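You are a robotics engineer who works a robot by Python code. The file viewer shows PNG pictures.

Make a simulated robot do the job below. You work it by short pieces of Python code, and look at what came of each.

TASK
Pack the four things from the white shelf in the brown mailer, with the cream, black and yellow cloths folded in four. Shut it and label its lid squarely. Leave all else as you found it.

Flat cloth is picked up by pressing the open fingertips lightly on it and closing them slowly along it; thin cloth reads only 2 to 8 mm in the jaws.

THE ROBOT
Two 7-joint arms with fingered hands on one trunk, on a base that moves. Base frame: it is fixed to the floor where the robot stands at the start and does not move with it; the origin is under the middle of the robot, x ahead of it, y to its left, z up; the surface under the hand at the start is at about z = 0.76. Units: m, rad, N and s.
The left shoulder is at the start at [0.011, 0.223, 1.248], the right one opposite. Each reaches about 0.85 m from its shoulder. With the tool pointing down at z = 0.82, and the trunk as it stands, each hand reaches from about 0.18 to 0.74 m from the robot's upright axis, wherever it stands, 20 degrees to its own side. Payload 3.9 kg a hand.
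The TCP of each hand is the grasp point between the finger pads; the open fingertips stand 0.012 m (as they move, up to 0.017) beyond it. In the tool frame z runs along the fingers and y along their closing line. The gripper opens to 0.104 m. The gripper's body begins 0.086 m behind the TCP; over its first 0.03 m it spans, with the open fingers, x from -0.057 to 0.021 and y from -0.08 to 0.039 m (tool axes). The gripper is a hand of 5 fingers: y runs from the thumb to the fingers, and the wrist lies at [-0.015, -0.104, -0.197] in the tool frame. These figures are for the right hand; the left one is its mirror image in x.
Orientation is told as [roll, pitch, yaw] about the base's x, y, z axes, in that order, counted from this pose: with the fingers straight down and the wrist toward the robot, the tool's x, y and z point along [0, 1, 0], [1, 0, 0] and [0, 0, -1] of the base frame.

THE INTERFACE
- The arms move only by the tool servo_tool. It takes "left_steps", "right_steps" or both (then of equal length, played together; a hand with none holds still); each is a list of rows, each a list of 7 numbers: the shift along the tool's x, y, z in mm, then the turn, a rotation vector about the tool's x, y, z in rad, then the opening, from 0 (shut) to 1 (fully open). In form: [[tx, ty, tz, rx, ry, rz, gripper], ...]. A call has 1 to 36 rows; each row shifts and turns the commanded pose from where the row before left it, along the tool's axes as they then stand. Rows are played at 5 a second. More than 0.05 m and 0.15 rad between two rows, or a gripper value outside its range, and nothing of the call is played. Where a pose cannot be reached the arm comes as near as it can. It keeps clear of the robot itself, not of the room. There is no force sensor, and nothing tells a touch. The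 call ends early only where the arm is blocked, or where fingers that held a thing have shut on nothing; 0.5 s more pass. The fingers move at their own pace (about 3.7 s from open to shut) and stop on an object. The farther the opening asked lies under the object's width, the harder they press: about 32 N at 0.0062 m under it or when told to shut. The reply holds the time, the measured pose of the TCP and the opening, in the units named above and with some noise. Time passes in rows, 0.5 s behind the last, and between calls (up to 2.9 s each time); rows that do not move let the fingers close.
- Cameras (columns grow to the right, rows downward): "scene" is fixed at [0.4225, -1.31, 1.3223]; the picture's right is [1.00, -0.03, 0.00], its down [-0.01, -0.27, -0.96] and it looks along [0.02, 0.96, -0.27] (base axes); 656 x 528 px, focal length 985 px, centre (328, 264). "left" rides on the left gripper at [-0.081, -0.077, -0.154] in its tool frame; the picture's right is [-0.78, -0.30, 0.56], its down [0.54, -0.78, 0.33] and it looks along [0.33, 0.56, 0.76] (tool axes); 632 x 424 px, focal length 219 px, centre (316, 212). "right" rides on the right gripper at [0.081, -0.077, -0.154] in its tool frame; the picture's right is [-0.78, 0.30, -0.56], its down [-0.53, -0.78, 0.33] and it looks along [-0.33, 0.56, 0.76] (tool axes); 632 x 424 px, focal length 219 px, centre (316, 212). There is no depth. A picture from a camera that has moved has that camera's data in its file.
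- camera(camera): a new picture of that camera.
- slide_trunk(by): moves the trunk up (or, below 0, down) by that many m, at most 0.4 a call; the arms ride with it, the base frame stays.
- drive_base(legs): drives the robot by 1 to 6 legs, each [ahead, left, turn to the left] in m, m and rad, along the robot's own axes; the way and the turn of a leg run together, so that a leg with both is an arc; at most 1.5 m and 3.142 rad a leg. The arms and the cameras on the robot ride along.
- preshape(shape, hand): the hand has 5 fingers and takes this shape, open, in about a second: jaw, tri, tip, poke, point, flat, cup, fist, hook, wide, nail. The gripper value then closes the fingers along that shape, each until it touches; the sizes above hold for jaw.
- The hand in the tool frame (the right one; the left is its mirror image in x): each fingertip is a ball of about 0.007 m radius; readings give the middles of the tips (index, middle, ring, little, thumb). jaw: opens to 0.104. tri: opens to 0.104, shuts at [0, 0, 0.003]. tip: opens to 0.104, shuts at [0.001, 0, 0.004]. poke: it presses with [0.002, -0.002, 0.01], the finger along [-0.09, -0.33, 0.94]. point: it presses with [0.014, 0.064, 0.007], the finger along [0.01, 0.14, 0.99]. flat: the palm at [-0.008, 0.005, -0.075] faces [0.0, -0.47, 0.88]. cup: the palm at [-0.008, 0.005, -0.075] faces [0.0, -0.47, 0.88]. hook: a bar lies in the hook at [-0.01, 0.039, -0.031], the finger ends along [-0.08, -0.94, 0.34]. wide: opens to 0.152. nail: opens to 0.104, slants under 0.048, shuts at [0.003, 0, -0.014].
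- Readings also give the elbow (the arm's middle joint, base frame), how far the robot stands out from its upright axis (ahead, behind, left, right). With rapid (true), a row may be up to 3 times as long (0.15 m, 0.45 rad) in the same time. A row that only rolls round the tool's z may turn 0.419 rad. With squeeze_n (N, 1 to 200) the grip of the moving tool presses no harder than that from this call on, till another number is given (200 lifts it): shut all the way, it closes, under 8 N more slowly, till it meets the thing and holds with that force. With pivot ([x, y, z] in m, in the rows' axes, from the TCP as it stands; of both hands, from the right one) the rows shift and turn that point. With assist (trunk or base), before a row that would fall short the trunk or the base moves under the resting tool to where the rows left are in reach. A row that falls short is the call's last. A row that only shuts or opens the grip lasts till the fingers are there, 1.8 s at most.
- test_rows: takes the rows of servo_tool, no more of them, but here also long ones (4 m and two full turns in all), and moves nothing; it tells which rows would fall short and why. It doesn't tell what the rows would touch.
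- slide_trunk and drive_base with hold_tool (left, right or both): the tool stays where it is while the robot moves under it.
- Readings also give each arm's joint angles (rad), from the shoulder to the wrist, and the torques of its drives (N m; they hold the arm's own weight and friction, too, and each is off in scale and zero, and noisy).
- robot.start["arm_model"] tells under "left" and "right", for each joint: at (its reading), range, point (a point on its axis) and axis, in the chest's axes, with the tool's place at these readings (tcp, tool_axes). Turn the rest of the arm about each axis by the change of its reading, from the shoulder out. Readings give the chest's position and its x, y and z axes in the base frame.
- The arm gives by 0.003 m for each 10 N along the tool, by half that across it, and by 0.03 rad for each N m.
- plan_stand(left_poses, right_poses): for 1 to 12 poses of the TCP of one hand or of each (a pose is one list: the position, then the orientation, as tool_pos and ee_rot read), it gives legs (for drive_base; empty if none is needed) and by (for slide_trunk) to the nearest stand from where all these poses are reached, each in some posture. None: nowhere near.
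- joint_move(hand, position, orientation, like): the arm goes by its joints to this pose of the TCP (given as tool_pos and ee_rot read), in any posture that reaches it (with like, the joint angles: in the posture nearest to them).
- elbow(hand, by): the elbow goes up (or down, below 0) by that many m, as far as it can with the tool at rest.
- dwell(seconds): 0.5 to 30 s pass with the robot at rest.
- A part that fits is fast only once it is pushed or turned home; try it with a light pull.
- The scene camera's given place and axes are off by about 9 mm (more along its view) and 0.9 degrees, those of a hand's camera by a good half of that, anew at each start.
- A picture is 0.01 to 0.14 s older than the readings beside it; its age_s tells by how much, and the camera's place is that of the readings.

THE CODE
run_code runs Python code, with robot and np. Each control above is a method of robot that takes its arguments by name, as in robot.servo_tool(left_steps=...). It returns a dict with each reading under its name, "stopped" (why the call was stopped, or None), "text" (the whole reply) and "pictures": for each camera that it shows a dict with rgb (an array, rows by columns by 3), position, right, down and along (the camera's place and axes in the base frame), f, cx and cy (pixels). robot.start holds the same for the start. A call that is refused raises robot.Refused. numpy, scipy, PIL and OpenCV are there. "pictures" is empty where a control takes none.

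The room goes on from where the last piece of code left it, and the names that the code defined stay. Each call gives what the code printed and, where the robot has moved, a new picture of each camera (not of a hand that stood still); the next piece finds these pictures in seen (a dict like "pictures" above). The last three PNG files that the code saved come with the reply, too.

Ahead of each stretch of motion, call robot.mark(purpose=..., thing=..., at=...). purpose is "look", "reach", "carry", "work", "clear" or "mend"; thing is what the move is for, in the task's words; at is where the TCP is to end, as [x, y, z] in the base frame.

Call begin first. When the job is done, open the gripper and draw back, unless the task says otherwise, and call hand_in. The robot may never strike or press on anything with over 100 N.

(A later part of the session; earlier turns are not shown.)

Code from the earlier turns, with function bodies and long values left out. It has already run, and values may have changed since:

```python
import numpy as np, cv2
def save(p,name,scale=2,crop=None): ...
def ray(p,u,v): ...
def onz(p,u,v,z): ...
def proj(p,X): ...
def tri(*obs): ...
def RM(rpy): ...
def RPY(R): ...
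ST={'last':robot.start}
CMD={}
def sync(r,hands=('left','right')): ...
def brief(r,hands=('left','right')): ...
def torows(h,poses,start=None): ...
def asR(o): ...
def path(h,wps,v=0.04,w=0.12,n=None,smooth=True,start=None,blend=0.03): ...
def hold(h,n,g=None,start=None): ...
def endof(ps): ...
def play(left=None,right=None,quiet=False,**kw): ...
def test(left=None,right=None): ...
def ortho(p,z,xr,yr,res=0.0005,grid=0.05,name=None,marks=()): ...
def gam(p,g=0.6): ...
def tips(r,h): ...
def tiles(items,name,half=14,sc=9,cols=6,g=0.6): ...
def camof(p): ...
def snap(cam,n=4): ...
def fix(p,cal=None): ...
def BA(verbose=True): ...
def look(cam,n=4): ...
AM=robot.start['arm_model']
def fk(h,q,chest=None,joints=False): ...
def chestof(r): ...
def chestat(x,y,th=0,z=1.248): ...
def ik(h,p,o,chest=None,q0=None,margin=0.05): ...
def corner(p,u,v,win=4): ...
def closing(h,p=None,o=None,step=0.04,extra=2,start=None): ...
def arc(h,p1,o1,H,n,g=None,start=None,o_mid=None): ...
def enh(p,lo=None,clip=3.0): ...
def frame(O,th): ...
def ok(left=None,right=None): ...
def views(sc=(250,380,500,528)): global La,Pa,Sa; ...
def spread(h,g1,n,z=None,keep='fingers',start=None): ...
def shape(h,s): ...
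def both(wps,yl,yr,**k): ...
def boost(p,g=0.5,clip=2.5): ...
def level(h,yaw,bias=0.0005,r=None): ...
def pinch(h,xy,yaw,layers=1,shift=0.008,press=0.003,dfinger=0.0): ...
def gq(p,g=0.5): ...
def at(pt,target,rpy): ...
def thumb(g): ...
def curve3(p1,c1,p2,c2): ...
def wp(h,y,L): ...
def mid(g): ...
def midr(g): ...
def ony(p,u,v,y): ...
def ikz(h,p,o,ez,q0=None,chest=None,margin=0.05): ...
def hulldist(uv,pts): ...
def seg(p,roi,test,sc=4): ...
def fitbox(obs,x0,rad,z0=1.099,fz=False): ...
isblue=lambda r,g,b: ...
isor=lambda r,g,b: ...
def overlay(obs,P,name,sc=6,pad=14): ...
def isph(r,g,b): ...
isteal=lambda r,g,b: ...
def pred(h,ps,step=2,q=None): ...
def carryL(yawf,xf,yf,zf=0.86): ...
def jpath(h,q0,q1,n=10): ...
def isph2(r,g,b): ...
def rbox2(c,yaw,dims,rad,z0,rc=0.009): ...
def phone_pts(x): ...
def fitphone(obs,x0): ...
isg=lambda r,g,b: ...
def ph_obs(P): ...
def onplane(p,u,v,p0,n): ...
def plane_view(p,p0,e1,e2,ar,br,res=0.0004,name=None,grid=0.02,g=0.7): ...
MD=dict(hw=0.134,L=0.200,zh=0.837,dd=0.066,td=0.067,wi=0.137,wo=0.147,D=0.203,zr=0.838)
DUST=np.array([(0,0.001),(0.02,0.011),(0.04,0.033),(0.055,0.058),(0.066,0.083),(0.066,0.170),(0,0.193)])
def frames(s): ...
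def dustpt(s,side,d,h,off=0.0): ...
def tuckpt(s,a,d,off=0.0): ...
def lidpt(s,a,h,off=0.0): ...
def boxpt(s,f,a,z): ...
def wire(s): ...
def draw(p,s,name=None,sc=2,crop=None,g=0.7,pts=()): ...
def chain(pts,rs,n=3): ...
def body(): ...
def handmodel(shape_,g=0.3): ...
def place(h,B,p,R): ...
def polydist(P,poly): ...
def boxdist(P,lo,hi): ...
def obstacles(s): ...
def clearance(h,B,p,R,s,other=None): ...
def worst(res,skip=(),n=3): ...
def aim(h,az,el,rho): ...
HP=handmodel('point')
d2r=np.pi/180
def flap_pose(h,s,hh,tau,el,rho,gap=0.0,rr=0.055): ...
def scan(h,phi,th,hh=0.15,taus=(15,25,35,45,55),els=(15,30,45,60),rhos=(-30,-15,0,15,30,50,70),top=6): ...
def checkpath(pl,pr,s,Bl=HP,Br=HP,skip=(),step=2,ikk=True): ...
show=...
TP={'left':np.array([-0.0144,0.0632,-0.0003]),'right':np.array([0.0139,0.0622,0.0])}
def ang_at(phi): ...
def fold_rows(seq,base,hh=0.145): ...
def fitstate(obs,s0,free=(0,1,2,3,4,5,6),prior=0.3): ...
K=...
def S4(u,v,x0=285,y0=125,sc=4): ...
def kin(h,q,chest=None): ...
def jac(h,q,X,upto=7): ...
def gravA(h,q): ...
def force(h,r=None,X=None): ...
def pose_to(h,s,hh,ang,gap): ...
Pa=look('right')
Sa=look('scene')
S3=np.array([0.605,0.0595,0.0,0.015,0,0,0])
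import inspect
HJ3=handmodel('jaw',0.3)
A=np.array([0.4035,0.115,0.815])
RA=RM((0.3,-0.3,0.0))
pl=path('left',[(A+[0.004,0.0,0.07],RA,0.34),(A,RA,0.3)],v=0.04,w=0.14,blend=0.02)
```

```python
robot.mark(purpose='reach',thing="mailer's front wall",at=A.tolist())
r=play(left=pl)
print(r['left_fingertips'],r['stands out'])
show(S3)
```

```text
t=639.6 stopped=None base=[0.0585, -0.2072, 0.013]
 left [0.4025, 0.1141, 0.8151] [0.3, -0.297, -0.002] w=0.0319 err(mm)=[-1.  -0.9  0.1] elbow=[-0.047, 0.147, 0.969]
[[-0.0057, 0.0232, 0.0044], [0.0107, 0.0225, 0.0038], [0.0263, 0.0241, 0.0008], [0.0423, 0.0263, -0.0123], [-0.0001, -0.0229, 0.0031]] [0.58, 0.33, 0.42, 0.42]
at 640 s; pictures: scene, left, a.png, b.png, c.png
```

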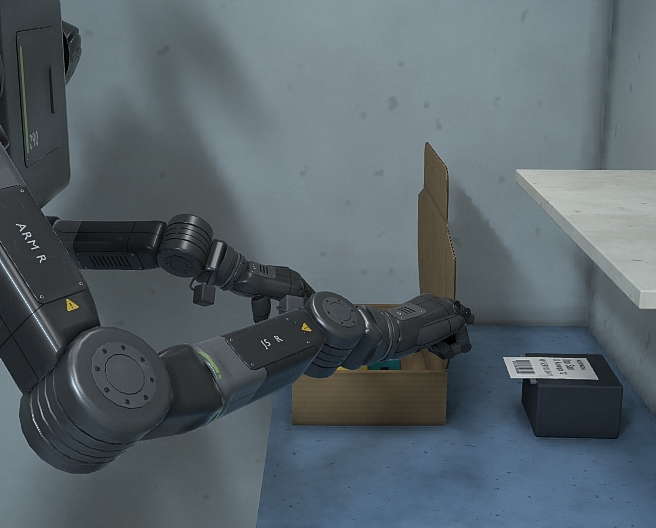

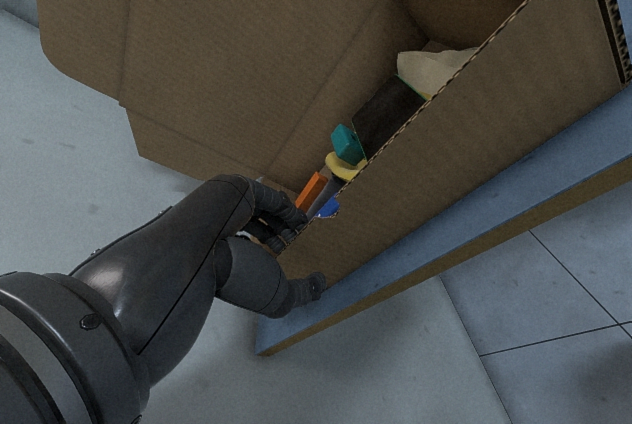

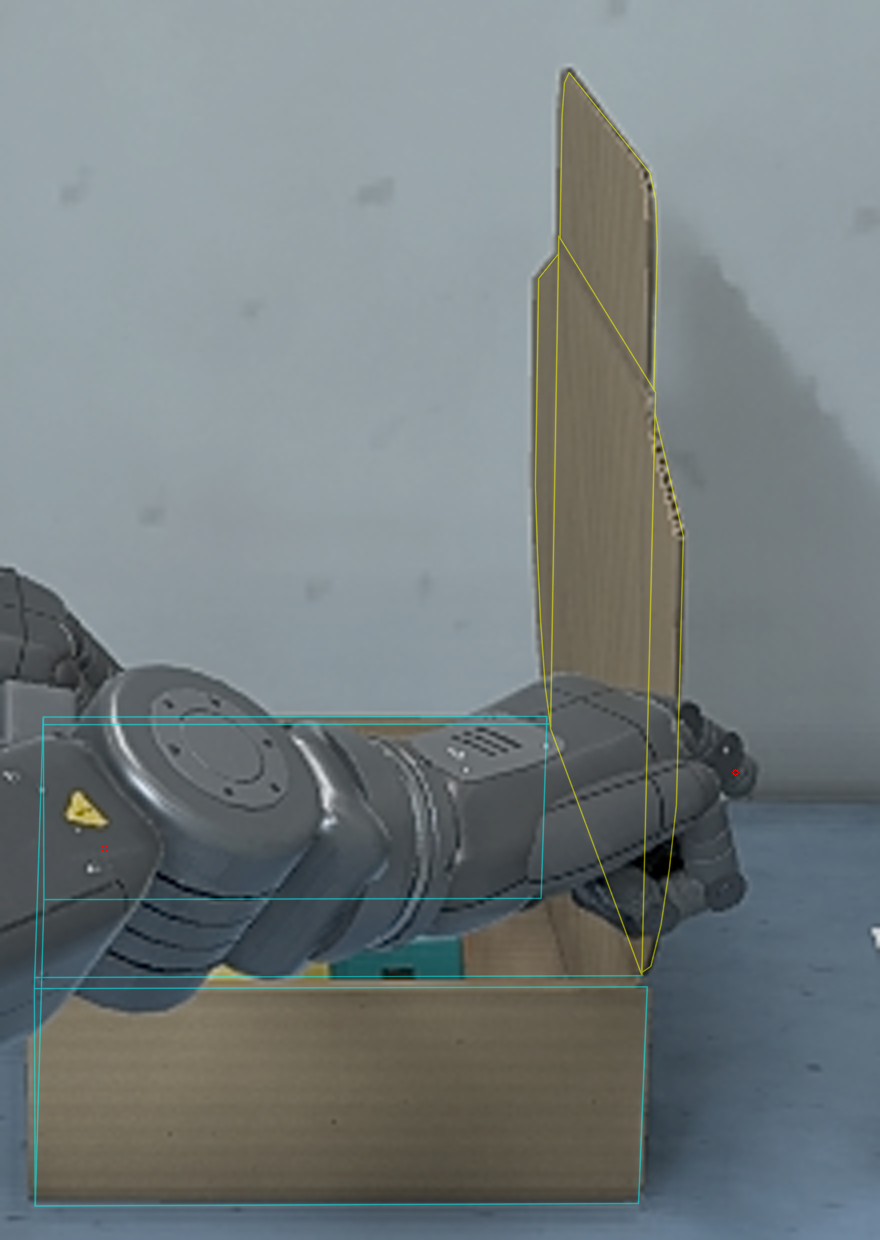

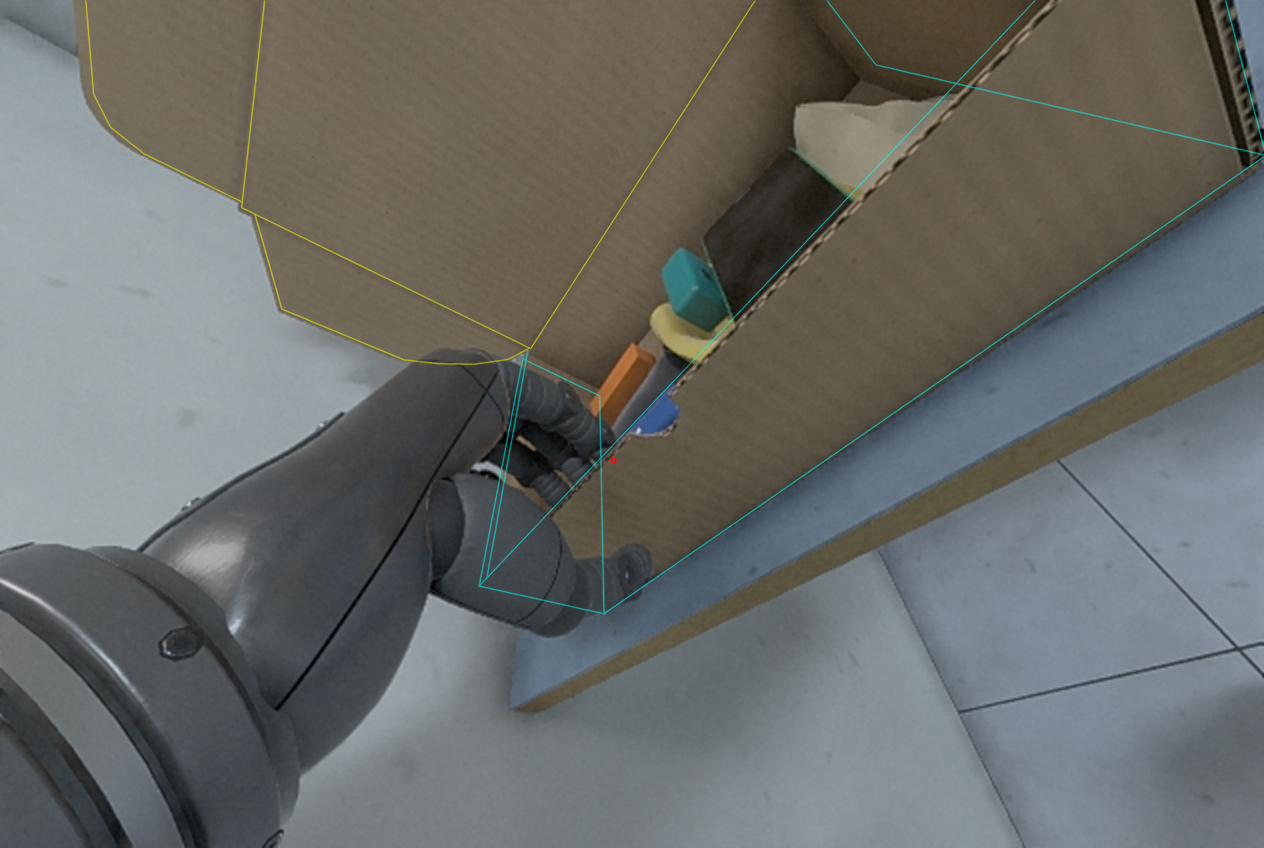

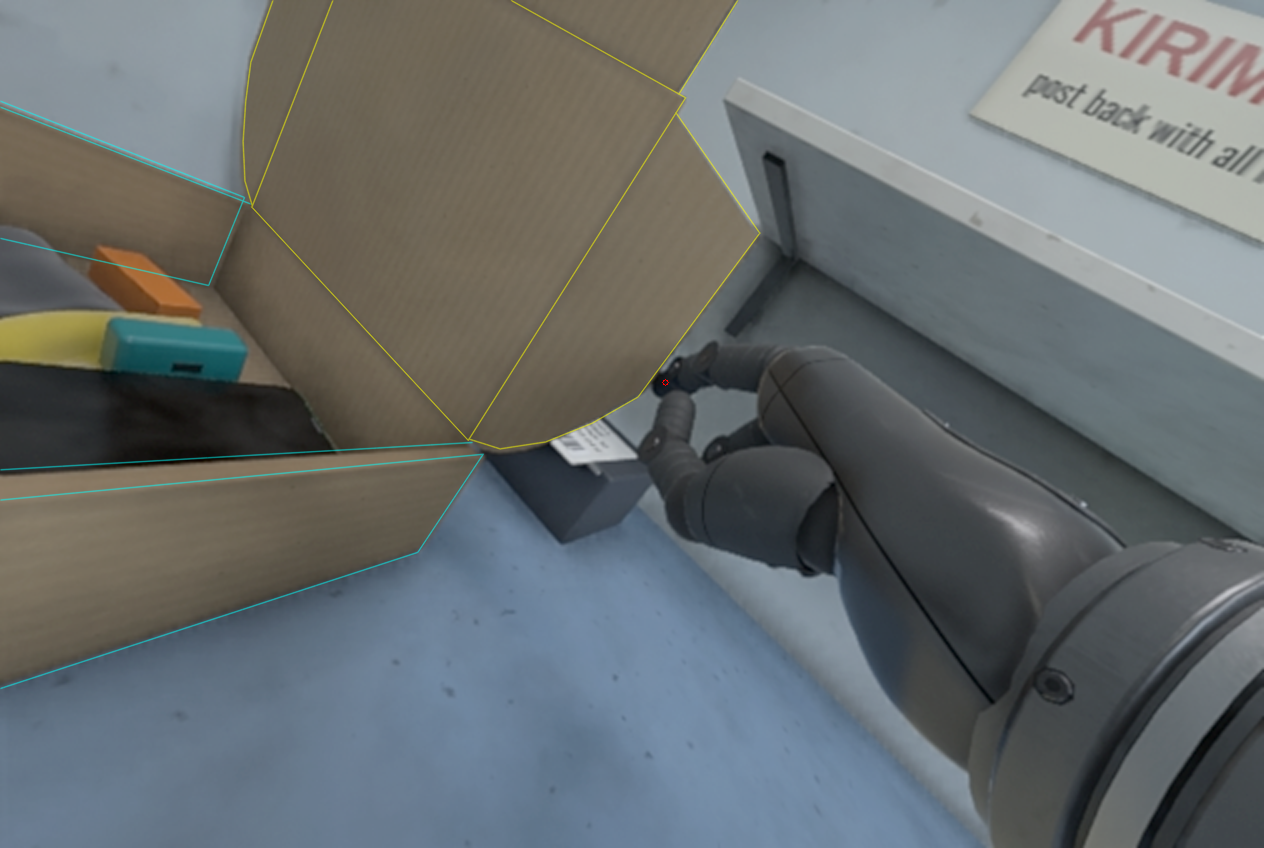

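```python
def st(s,th=None,fl=None,fr=None,ps=None):
    s=np.array(s,float).copy()
    for i,v in ((3,th),(4,fl),(5,fr),(6,ps)):
        if v is not None: s[i]=v*d2r
    return s
seq=[(0.9,0,0.0),(3,4,-0.002),(5.5,9,-0.004),(7.5,15,-0.006),(8,22,-0.006),(8,30,-0.006),(8,38,-0.006),(8,46,-0.006)]
ss=[st(S3,th=t,fr=f) for t,f,g in seq]
pr=[pose_to('right',s,0.10,(42,50,85),g) for s,(t,f,g) in zip(ss,seq)]
q=checkpath(None,pr,ss,Bl=handmodel('jaw',0.03),skip=[('tip','dR')],step=1)
print([np.round(p+R@TP['right'],3).tolist() for p,R,g in pr], tips(ST['last'],'right')[0])
for f in (60,75,90,105,115):
    s=st(S3,th=7,fr=f); p,R,g=pose_to('right',s,0.10,(42,50,85),-0.006)
    c=clearance('right',HP,p,R,s,place('left',handmodel('jaw',0.03),A,RA)); print(f,np.round(p,3),worst(c,[('tip','dR')],4))
```

```text
0  R [ 0.587 -0.18   0.889] [index-dR 1 thumb-dR 24] ik el[ 0.25 -0.56  1.  ]
1  R [ 0.577 -0.178  0.889] [index-dR -0 thumb-dR 24] ik el[ 0.24 -0.56  1.  ]
2  R [ 0.566 -0.176  0.888] [index-dR -2 thumb-dR 24] ik el[ 0.23 -0.56  1.  ]
3  R [ 0.554 -0.173  0.886] [index-dR -3 thumb-dR 24] ik el[ 0.23 -0.56  0.99]
4  R [ 0.546 -0.171  0.885] [index-dR -3 thumb-dR 24] ik el[ 0.22 -0.56  0.99]
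5  R [ 0.537 -0.167  0.884] [index-dR -3 thumb-dR 24] ik el[ 0.22 -0.56  0.98]
6  R [ 0.53  -0.162  0.883] [index-dR -3 thumb-dR 24] ik el[ 0.21 -0.56  0.98]
7  R [ 0.525 -0.154  0.886] [index-dR -5 thumb-dR 21] ik el[ 0.21 -0.55  0.98]
[[0.617, -0.141, 0.93], [0.607, -0.14, 0.93], [0.596, -0.137, 0.929], [0.585, -0.135, 0.927], [0.576, -0.132, 0.926], [0.568, -0.129, 0.925], [0.56, -0.124, 0.923], [0.555, -0.116, 0.927]] [ 0.6217 -0.1416  0.9309]
60 [ 0.518 -0.144  0.886] index-dR -3 thumb-dR 21 curled-dR 39 tip-lid 47
75 [ 0.511 -0.131  0.885] index-dR -0 thumb-dR 23 curled-dR 42 tip-lid 48
90 [ 0.508 -0.117  0.885] index-dR 3 thumb-dR 25 curled-dR 45 tip-lid 48
105 [ 0.509 -0.103  0.885] index-dR 5 thumb-dR 28 tip-lid 47 curled-dR 48
115 [ 0.512 -0.094  0.885] index-dR 6 thumb-dR 30 tip-lid 44 curled-dR 49
at 640 s; pictures: none, as the robot has not moved
```

```python
robot.mark(purpose='work',thing="mailer's right dust flap",at=pr[-1][0].tolist())
Fd=pr[0][1]@np.array([0,0.14,0.99])
pr=[(p+Fd*0.003,R,g) for p,R,g in pr]
r=play(left=hold('left',2,g=0.0),squeeze_n=18)
print(r['left_fingertips'], force('left',X=A)[0])
pl=[(A+[0,0,-0.0015],RA,0.0),(A+[0,0,-0.003],RA,0.0)]
r=play(left=pl,right=pr)
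print(r['right_fingertips'][0],tips(r,'right')[0],'F right',force('right')[0],'F left',force('left',X=A)[0])
show(ss[-1])
```

```text
t=641.5 stopped=None base=[0.0585, -0.2072, 0.013]
 left [0.4027, 0.1141, 0.8155] [0.309, -0.295, -0.007] w=0.0000 err(mm)=[-0.8 -0.9  0.5] elbow=[-0.046, 0.147, 0.969]
[[-0.0061, 0.002, 0.0036], [0.0123, 0.0047, 0.0028], [0.0274, 0.0085, -0.001], [0.0451, 0.005, -0.0109], [0.0001, -0.0095, 0.0026]] [ 3.3  0.7 -4.4]
t=643.7 stopped=None base=[0.0585, -0.2072, 0.013]
 left [0.4028, 0.1138, 0.8151] [0.309, -0.297, -0.007] w=0.0000 err(mm)=[-0.7 -1.2  3.1] elbow=[-0.0461, 0.147, 0.968]
 right [0.526, -0.1552, 0.8838] [0.082, -0.698, 0.607] w=0.0960 err(mm)=[-0.6 -2.4 -0.5] elbow=[0.207, -0.549, 0.974]
[0.0156, 0.0616, -0.0003] [ 0.5551 -0.1161  0.9246] F right [-0.7  1.8  1.9] F left [ 3.9  0.3 -8.9]
at 644 s; pictures: scene, right, left, a.png, b.png, c.png
```

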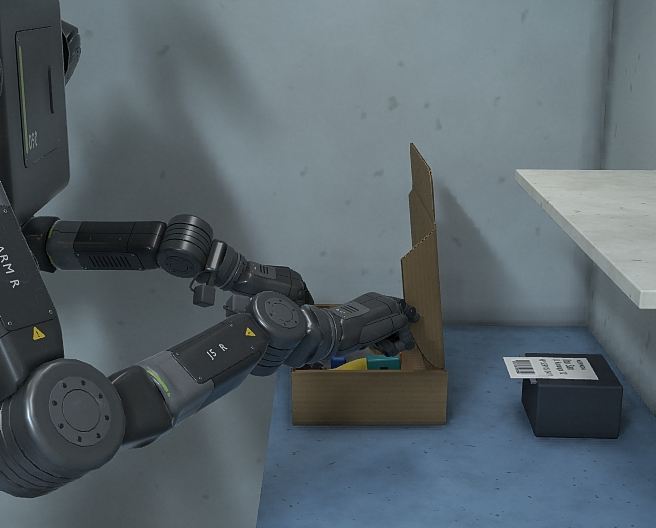

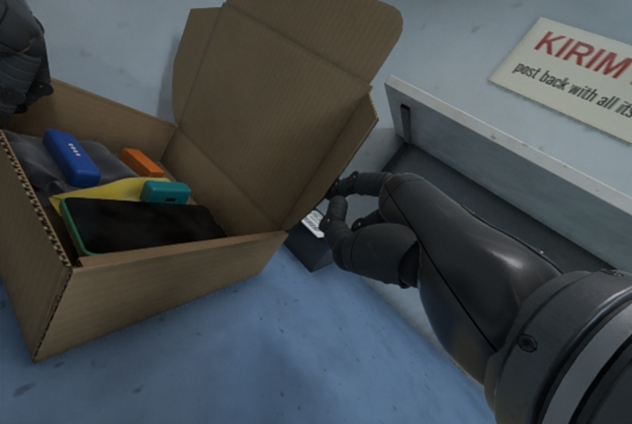

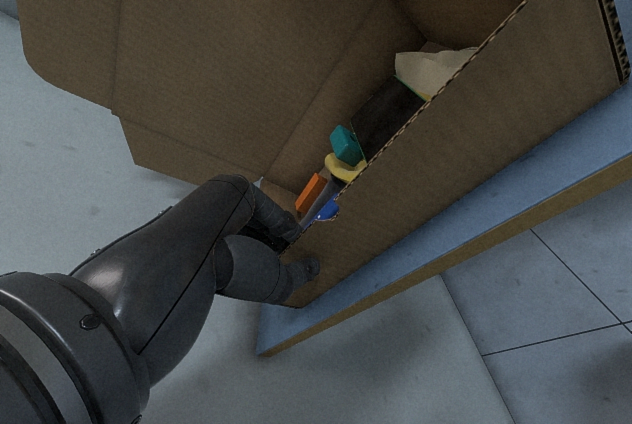

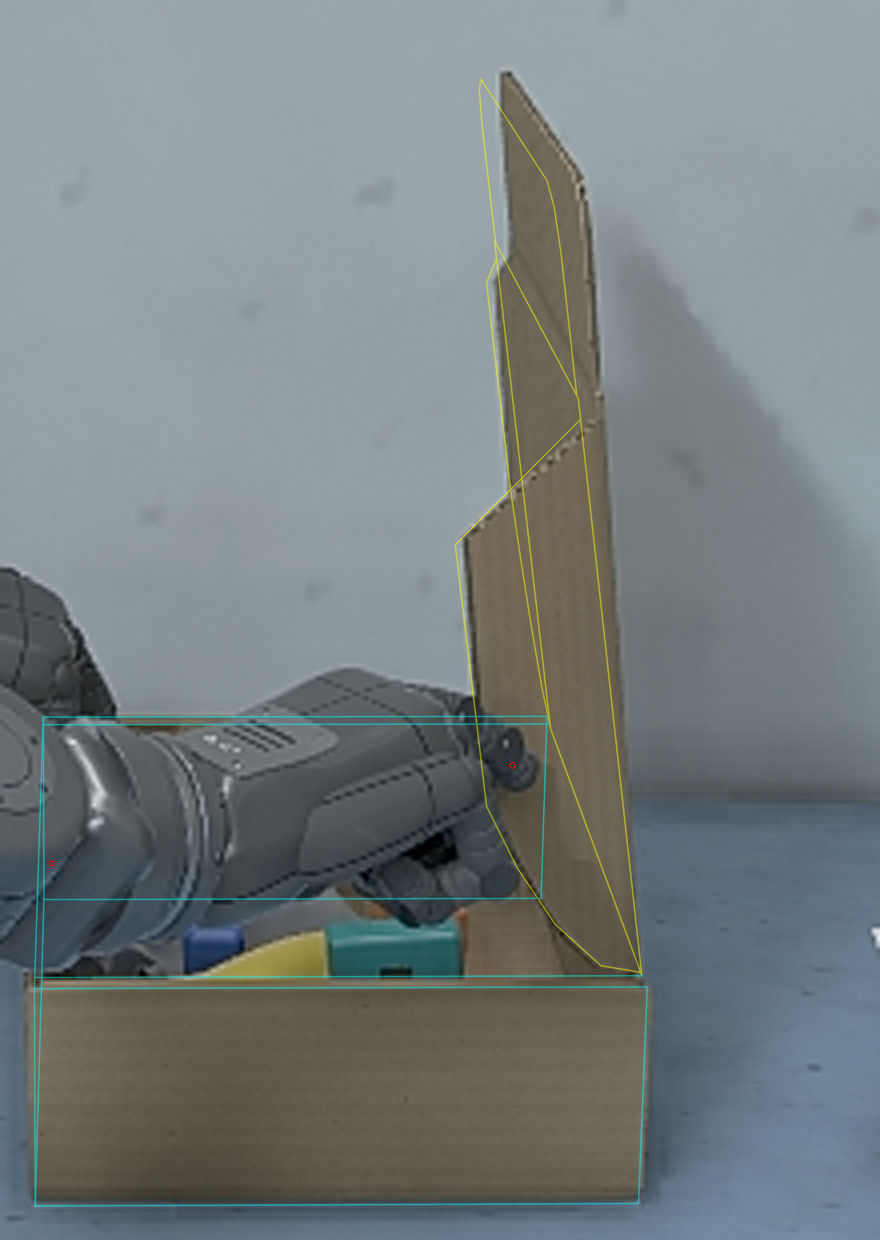

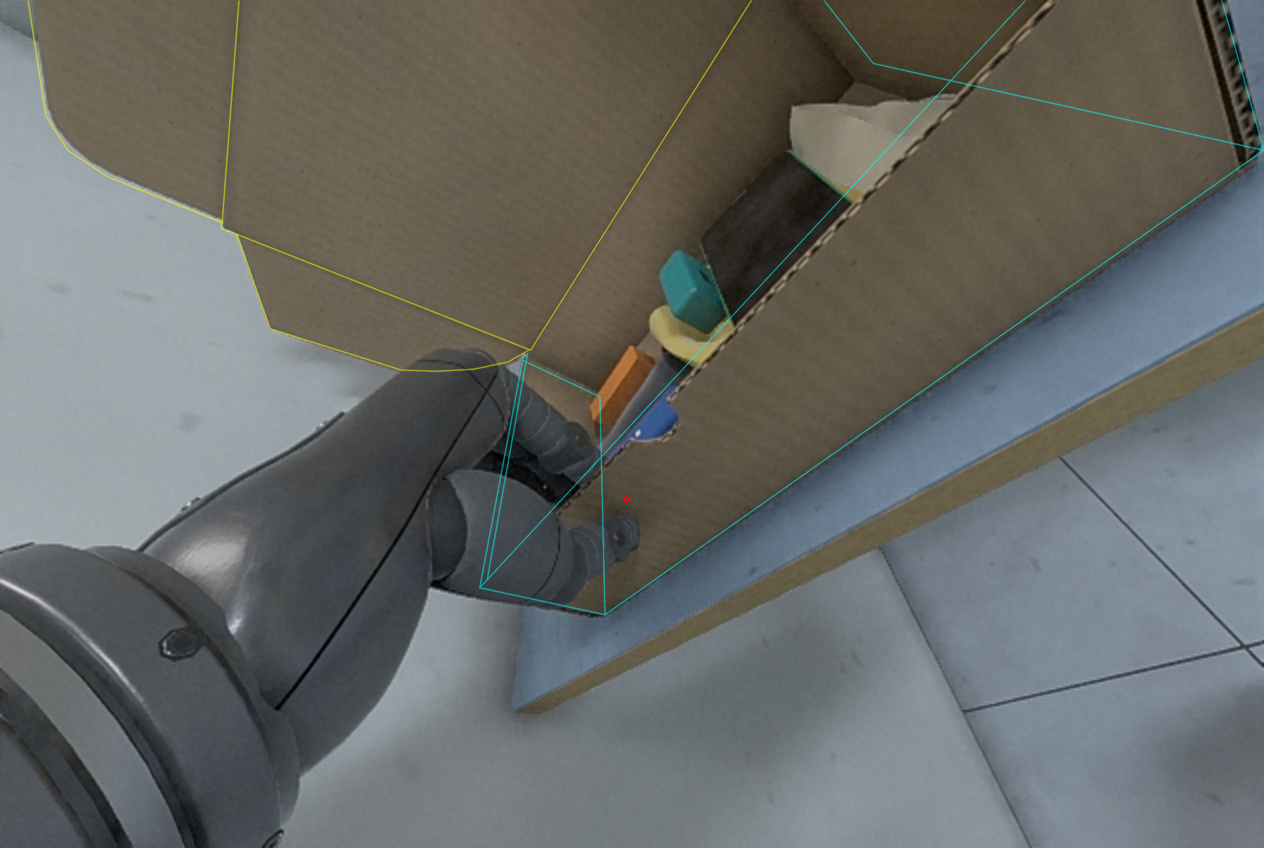

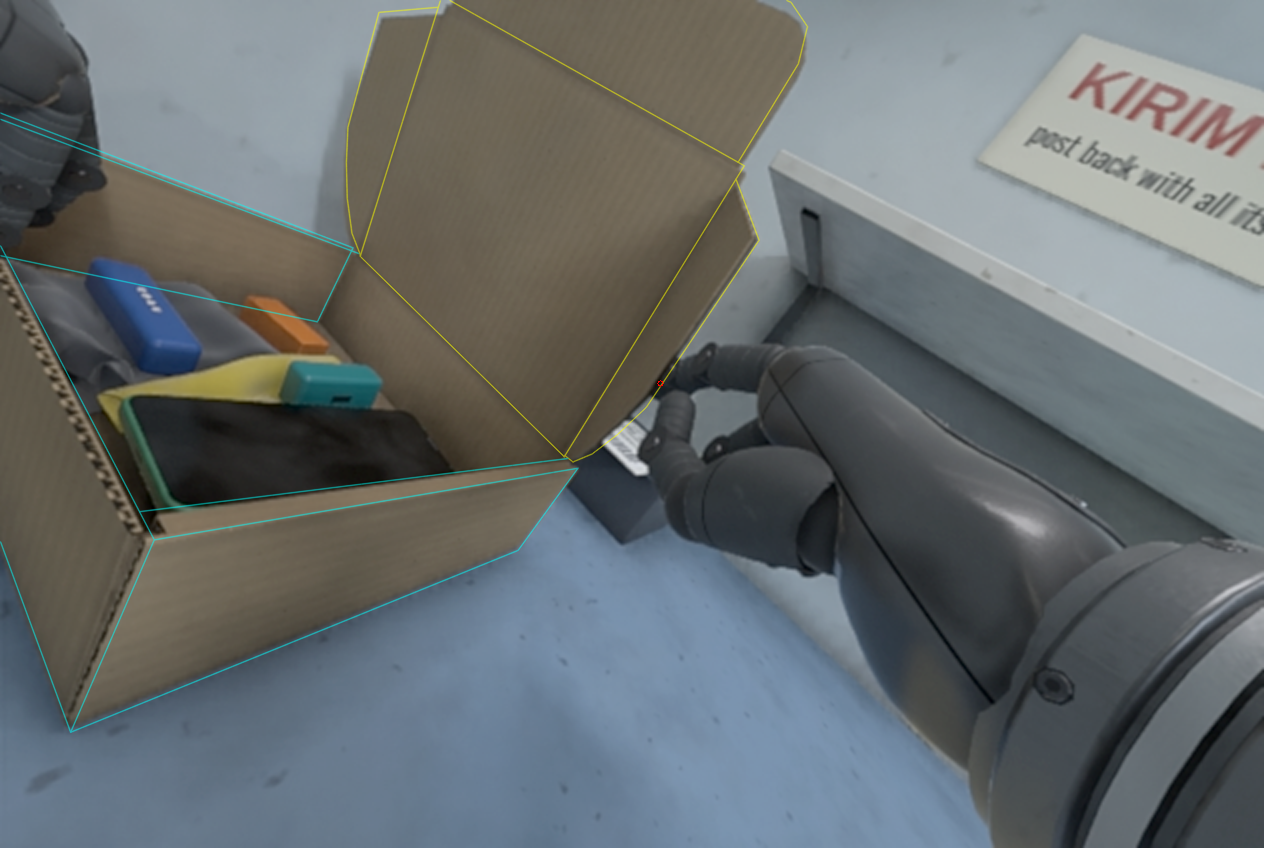

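```python
print(K.keys() if isinstance(K,dict) else K)
obs=[(Sa,K['dRo'],*S4(466,537)),(Sa,K['dRi'],*S4(603,418)),(Sa,K['cR'],*S4(602,393)),(Sa,K['cL'],*S4(515,245))]
s=fitstate(obs,ss[-1],free=(3,5))
```

```text
dict_keys(['dLo', 'dRo', 'dLi', 'dRi', 'cL', 'cR', 'hL', 'hR', 'FRb', 'BRb', 'FRt', 'BRt', 'FLt'])
state [0.605  0.0595 0.    ] [ 5.8  0.  49.2  0. ] res [ 0.1 -0.6  0.1 -0.6 -0.1  0.7 -0.4 -2.7]
at 644 s; pictures: none, as the robot has not moved
```

```python
seq=[(6.5,54,-0.004),(5.5,64,-0.003),(5,74,-0.002),(4.5,84,-0.002),(4,93,-0.002),(4,100,-0.002)]
ss=[st(S3,th=t,fr=f) for t,f,g in seq]
pr=[pose_to('right',s,0.10,(42,50,85),g) for s,(t,f,g) in zip(ss,seq)]
pr=[(p+Fd*0.003*max(0,1-i/3),R,g) for i,(p,R,g) in enumerate(pr)]
robot.mark(purpose='work',thing="mailer's right dust flap",at=pr[-1][0].tolist())
r=play(right=pr)
print(r['right_fingertips'][0],tips(r,'right')[0],'F right',force('right')[0],'F left',force('left',X=A)[0])
show(ss[-1])
```

```text
t=645.4 stopped=None base=[0.0585, -0.2072, 0.013]
 right [0.5117, -0.1135, 0.8888] [0.08, -0.698, 0.607] w=0.0000 err(mm)=[-0.9 -2.   0.5] elbow=[0.2099, -0.519, 0.964]
[0.0152, 0.0642, -0.0003] [ 0.5427 -0.0736  0.9312] F right [-1.3  0.8  1.9] F left [ 3.5  0.2 -9.1]
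at 645 s; pictures: scene, right, a.png, b.png, c.png
```

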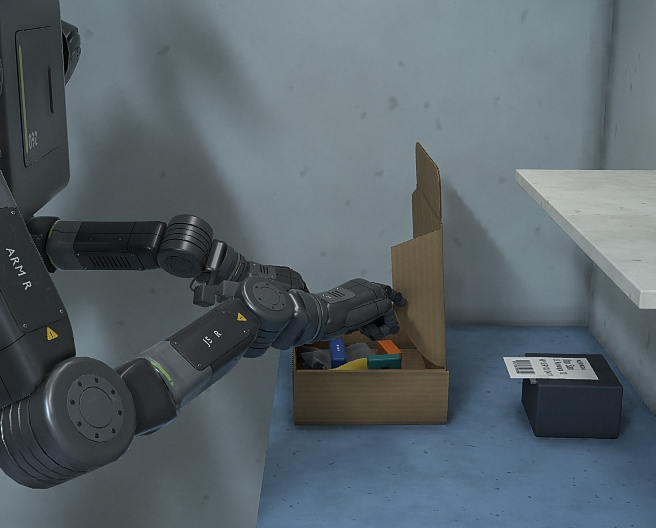

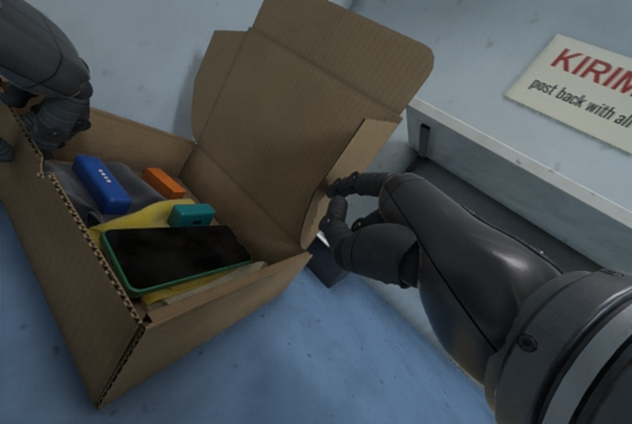

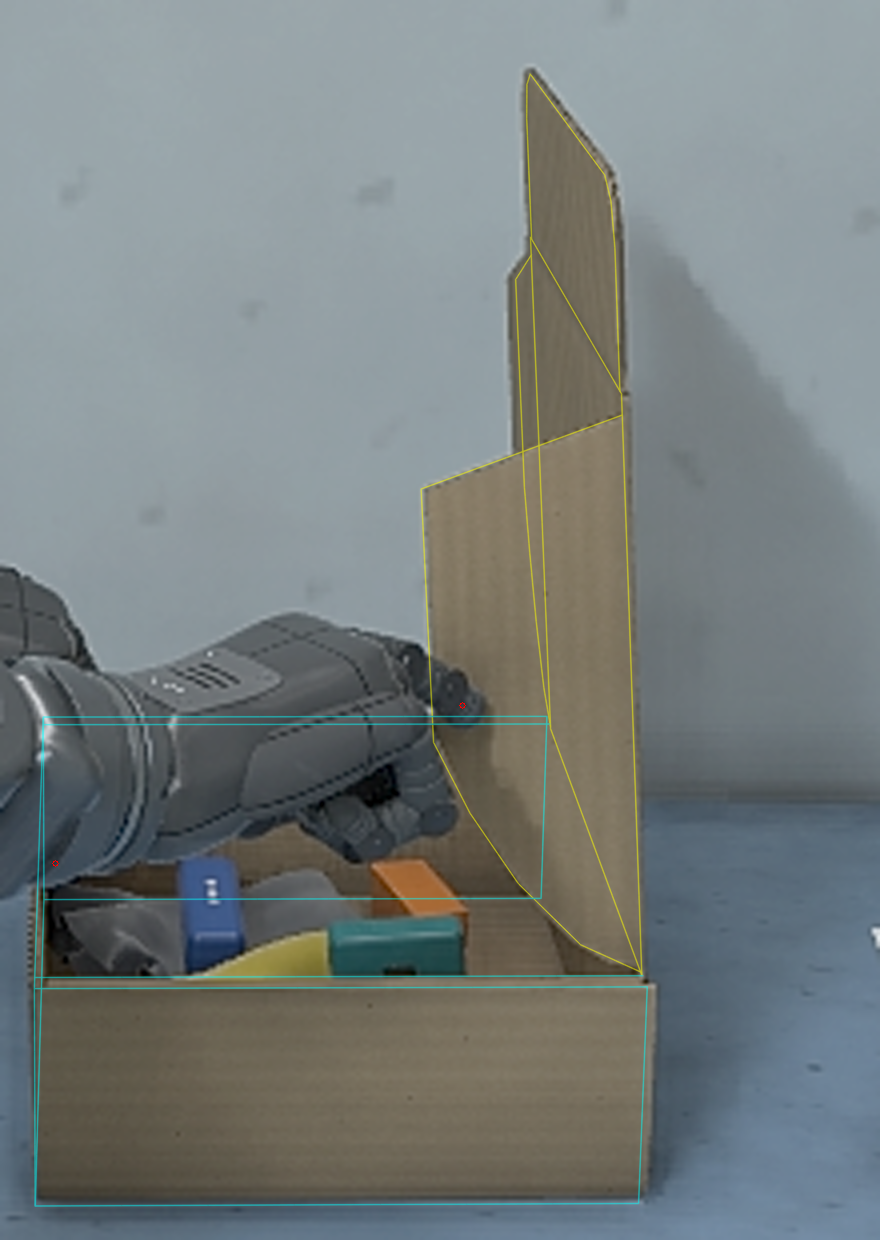

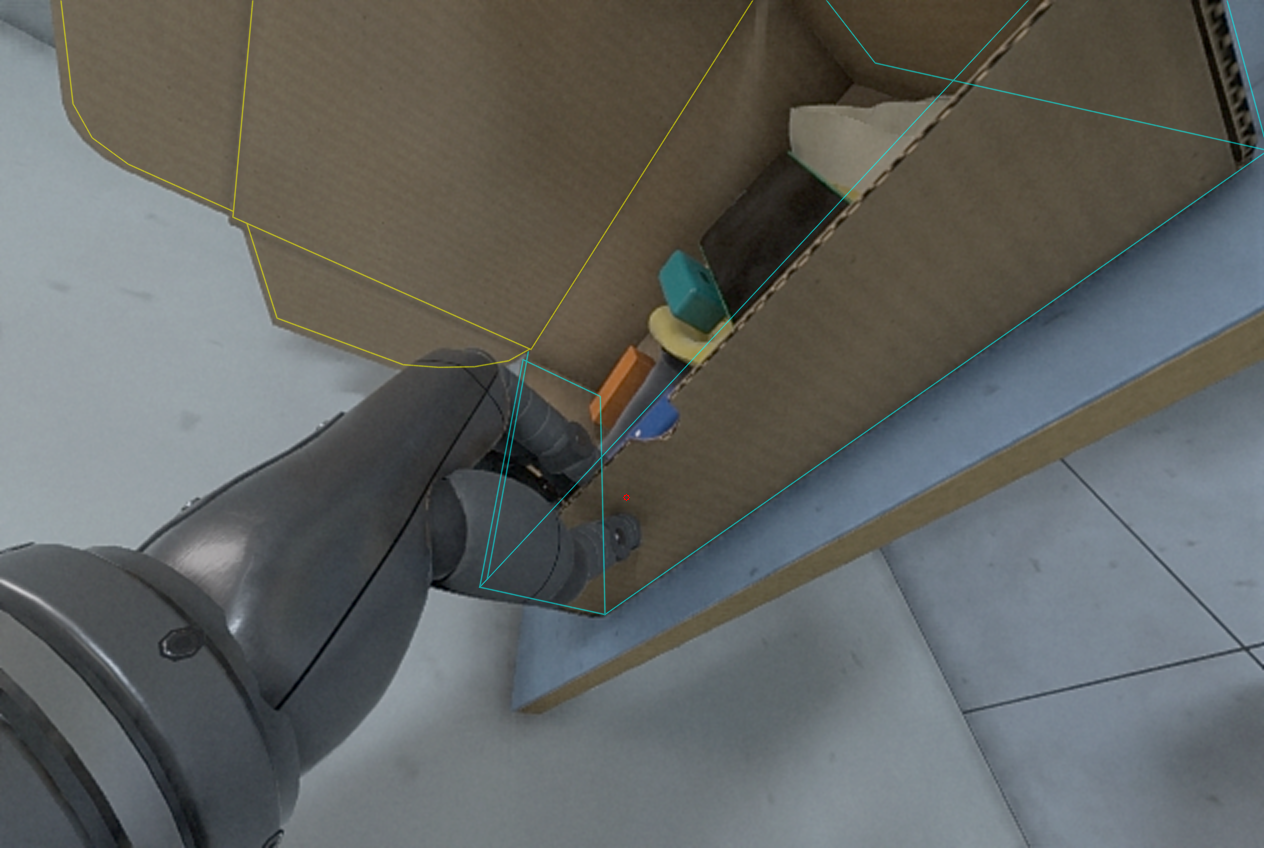

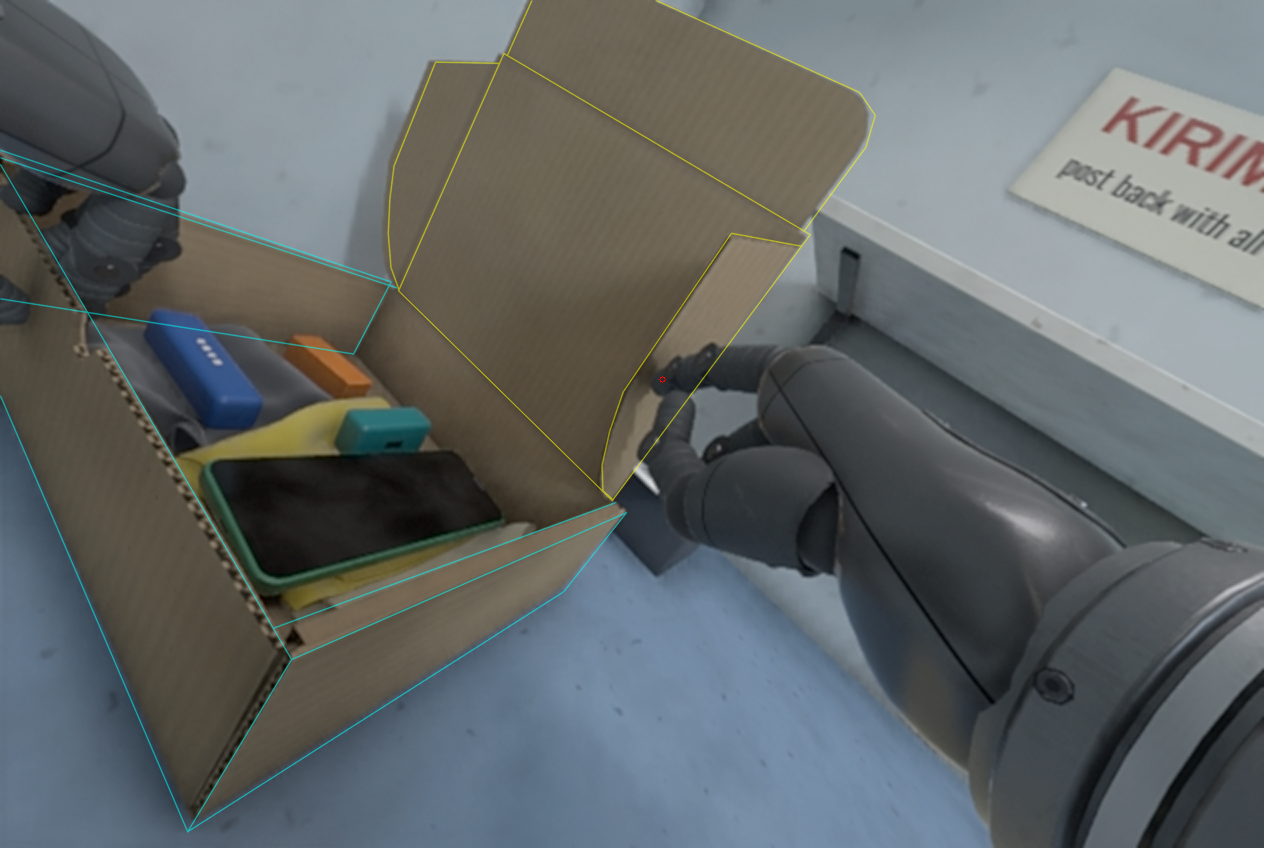

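```python
p0=CMD['right']['p'].copy(); R0=CMD['right']['R']
pr=[(p0+[-0.001,-0.008,0],R0,1.0),(p0+[-0.004,-0.022,0.001],R0,1.0)]
robot.mark(purpose='clear',thing="mailer's right dust flap",at=pr[-1][0].tolist())
r=play(right=pr)
print(r['right_fingertips'][0],tips(r,'right')[0],'F right',force('right')[0])
S4s=st([0.606,0.0605,0.01,0,0,0,0],th=3,fr=92)
show(S4s)
```

```text
t=646.4 stopped=None base=[0.0585, -0.2071, 0.013]
 right [0.5077, -0.1338, 0.8901] [0.08, -0.7, 0.613] w=0.0000 err(mm)=[-0.9 -0.3  0.8] elbow=[0.2041, -0.538, 0.968]
[0.0137, 0.0647, 0.0004] [ 0.4833 -0.1066  0.9452] F right [-0.6 -0.5  1.5]
at 646 s; pictures: scene, right, a.png, b.png, c.png
```

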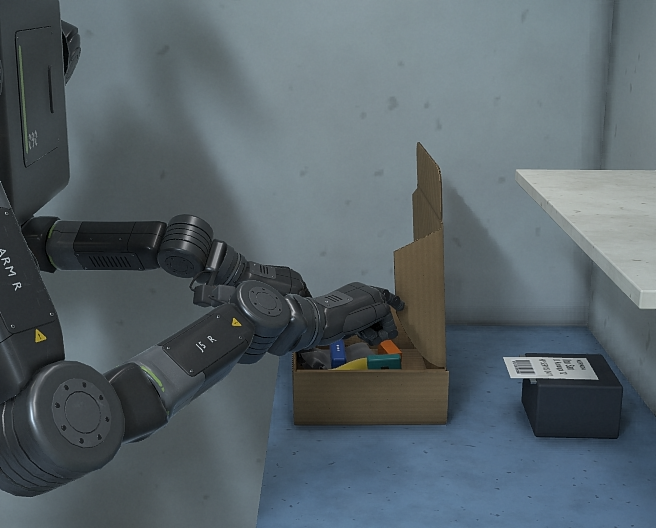

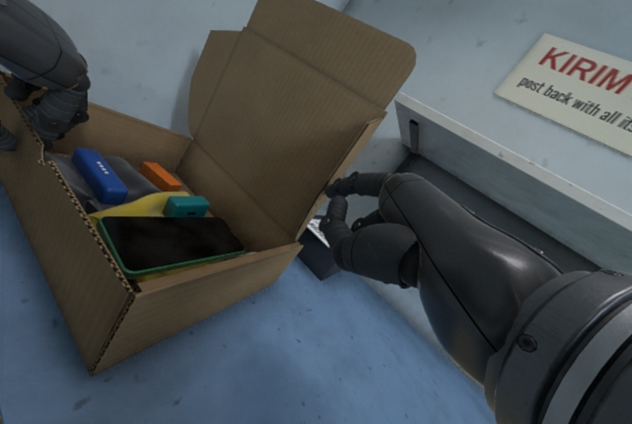

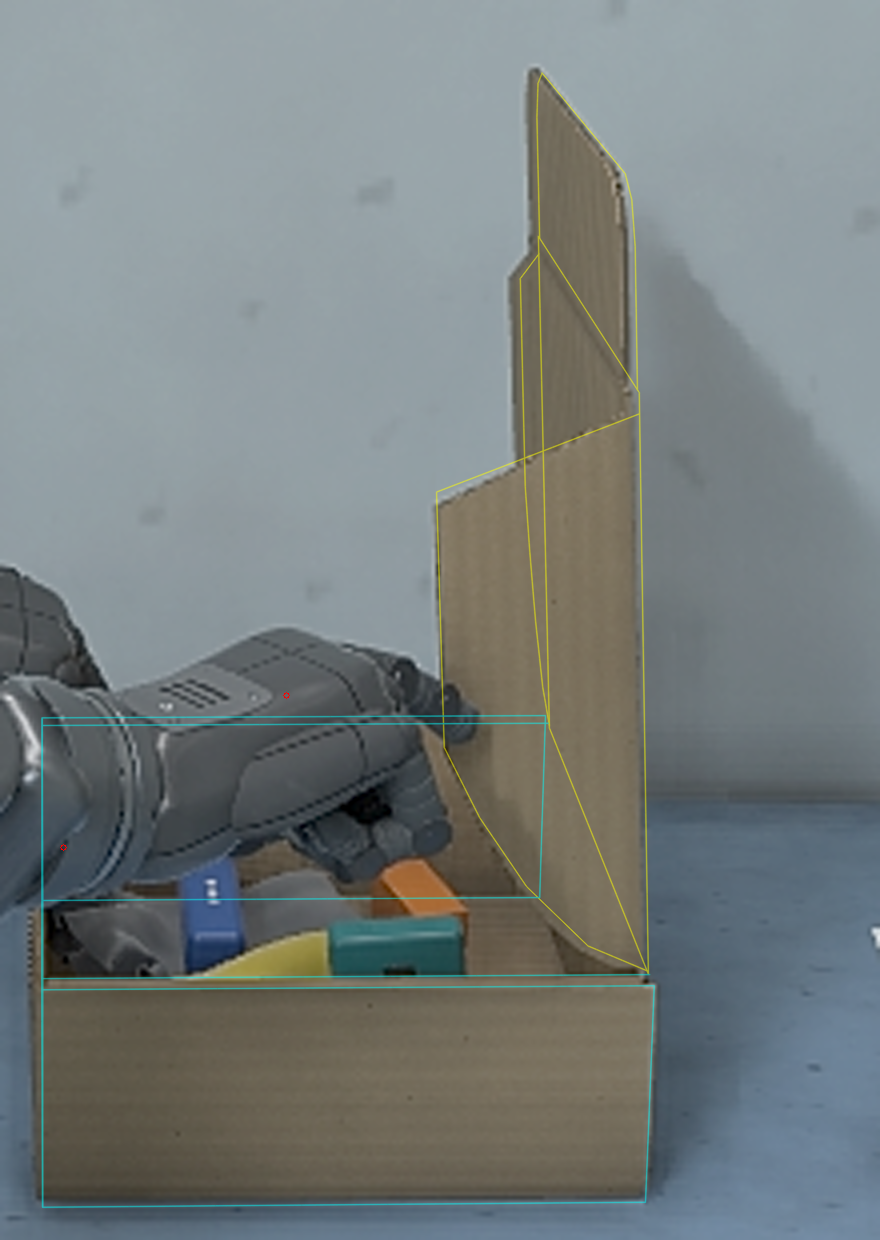

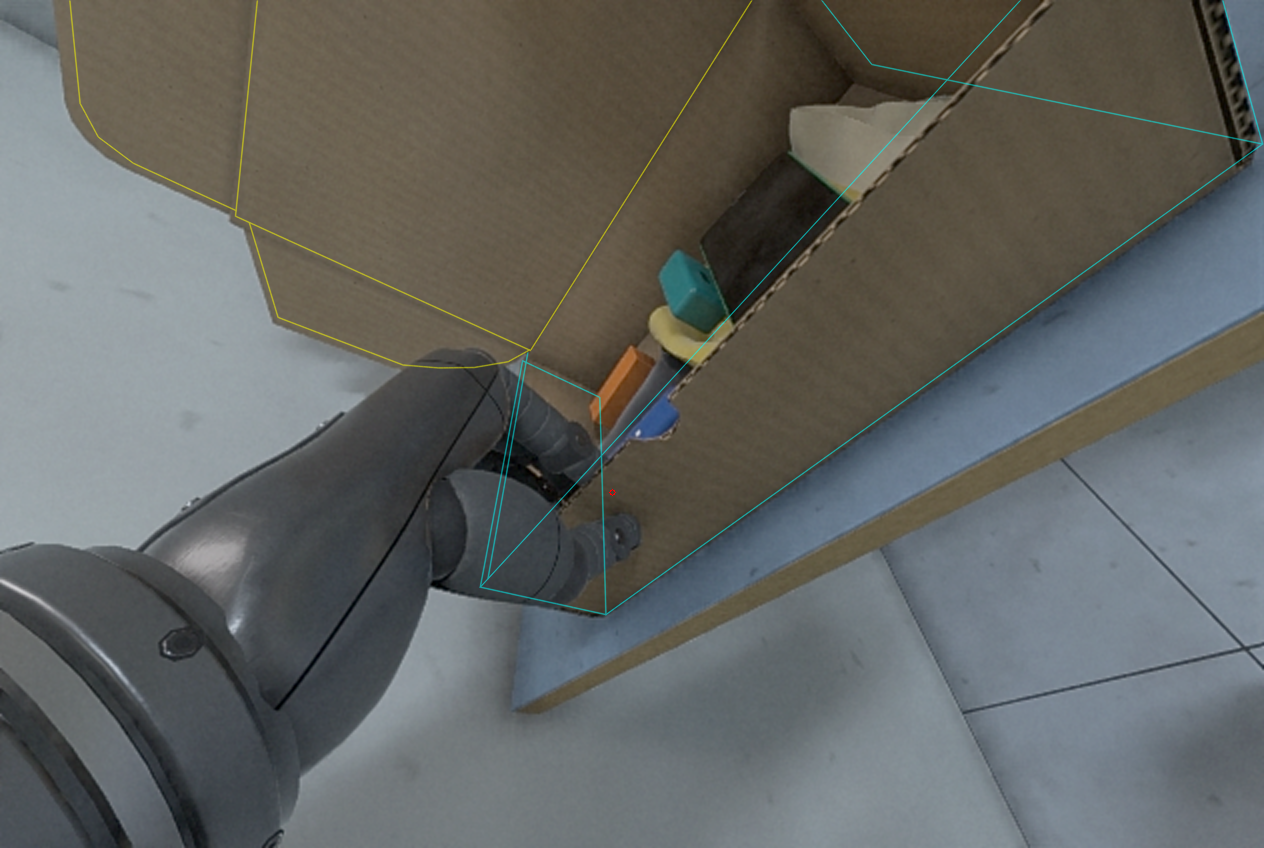

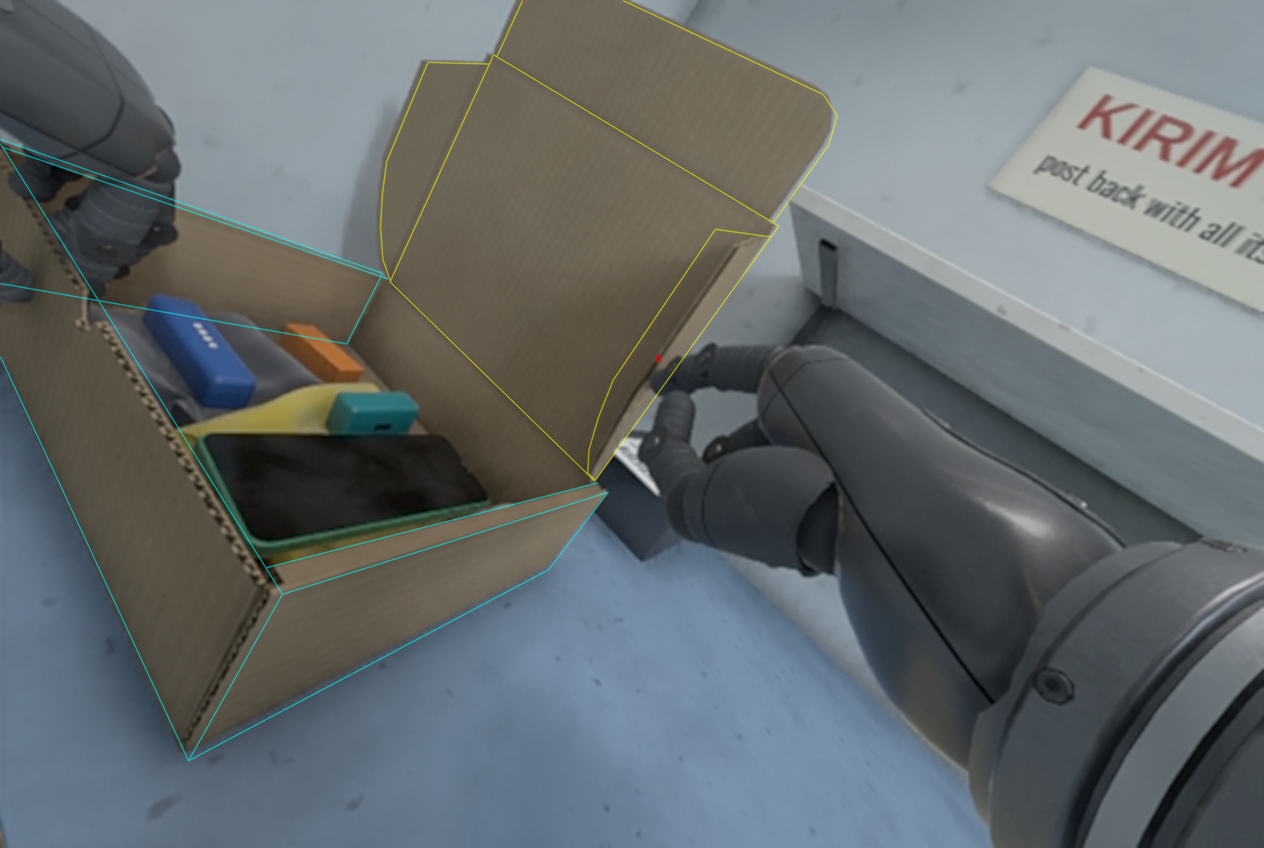

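```python
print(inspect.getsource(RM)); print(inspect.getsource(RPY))
R0=np.array([[0,1,0],[1,0,0],[0,0,-1.0]])
import types,dis
used=set()
def names(co):
    for ins in dis.get_instructions(co):
        if ins.opname=='LOAD_GLOBAL': used.add(ins.argval)
    for c in co.co_consts:
        if isinstance(c,types.CodeType): names(c)
for k_,v_ in list(globals().items()):
    if isinstance(v_,types.FunctionType) and v_.__globals__ is globals(): names(v_.__code__)
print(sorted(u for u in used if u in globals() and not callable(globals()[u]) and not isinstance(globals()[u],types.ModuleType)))
print(tips(ST['last'],'right')[0],force('right')[0], np.round(RPY(CMD['right']['R']),3),np.round(RPY(CMD['left']['R']),3))
obs=[(Sa,K['dRo'],*S4(436,505)),(Sa,K['dRi'],*S4(636,414)),(Sa,K['cR'],*S4(632,390)),(Sa,K['cL'],*S4(531,240)),(Pa,K['dRo'],736/2,246/2),(Pa,K['dLo'],423/2,61/2),(Pa,K['cL'],489/2,54/2),(Pa,K['hR'],595/2,482/2),(Pa,K['FRb'],186/2,752/2)]
s=fitstate(obs,S4s,free=(0,1,2,3,5))
```

```text
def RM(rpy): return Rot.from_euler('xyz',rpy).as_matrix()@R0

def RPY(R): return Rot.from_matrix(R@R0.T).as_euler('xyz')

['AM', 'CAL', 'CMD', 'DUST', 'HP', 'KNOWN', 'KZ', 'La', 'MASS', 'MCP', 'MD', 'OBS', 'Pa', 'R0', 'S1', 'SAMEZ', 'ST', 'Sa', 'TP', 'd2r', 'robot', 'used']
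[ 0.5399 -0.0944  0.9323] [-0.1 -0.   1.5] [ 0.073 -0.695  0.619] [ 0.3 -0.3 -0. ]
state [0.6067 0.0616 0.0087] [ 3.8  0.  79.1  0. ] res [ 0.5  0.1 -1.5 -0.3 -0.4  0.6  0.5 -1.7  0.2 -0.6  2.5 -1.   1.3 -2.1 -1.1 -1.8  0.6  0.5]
at 646 s; pictures: none, as the robot has not moved
```

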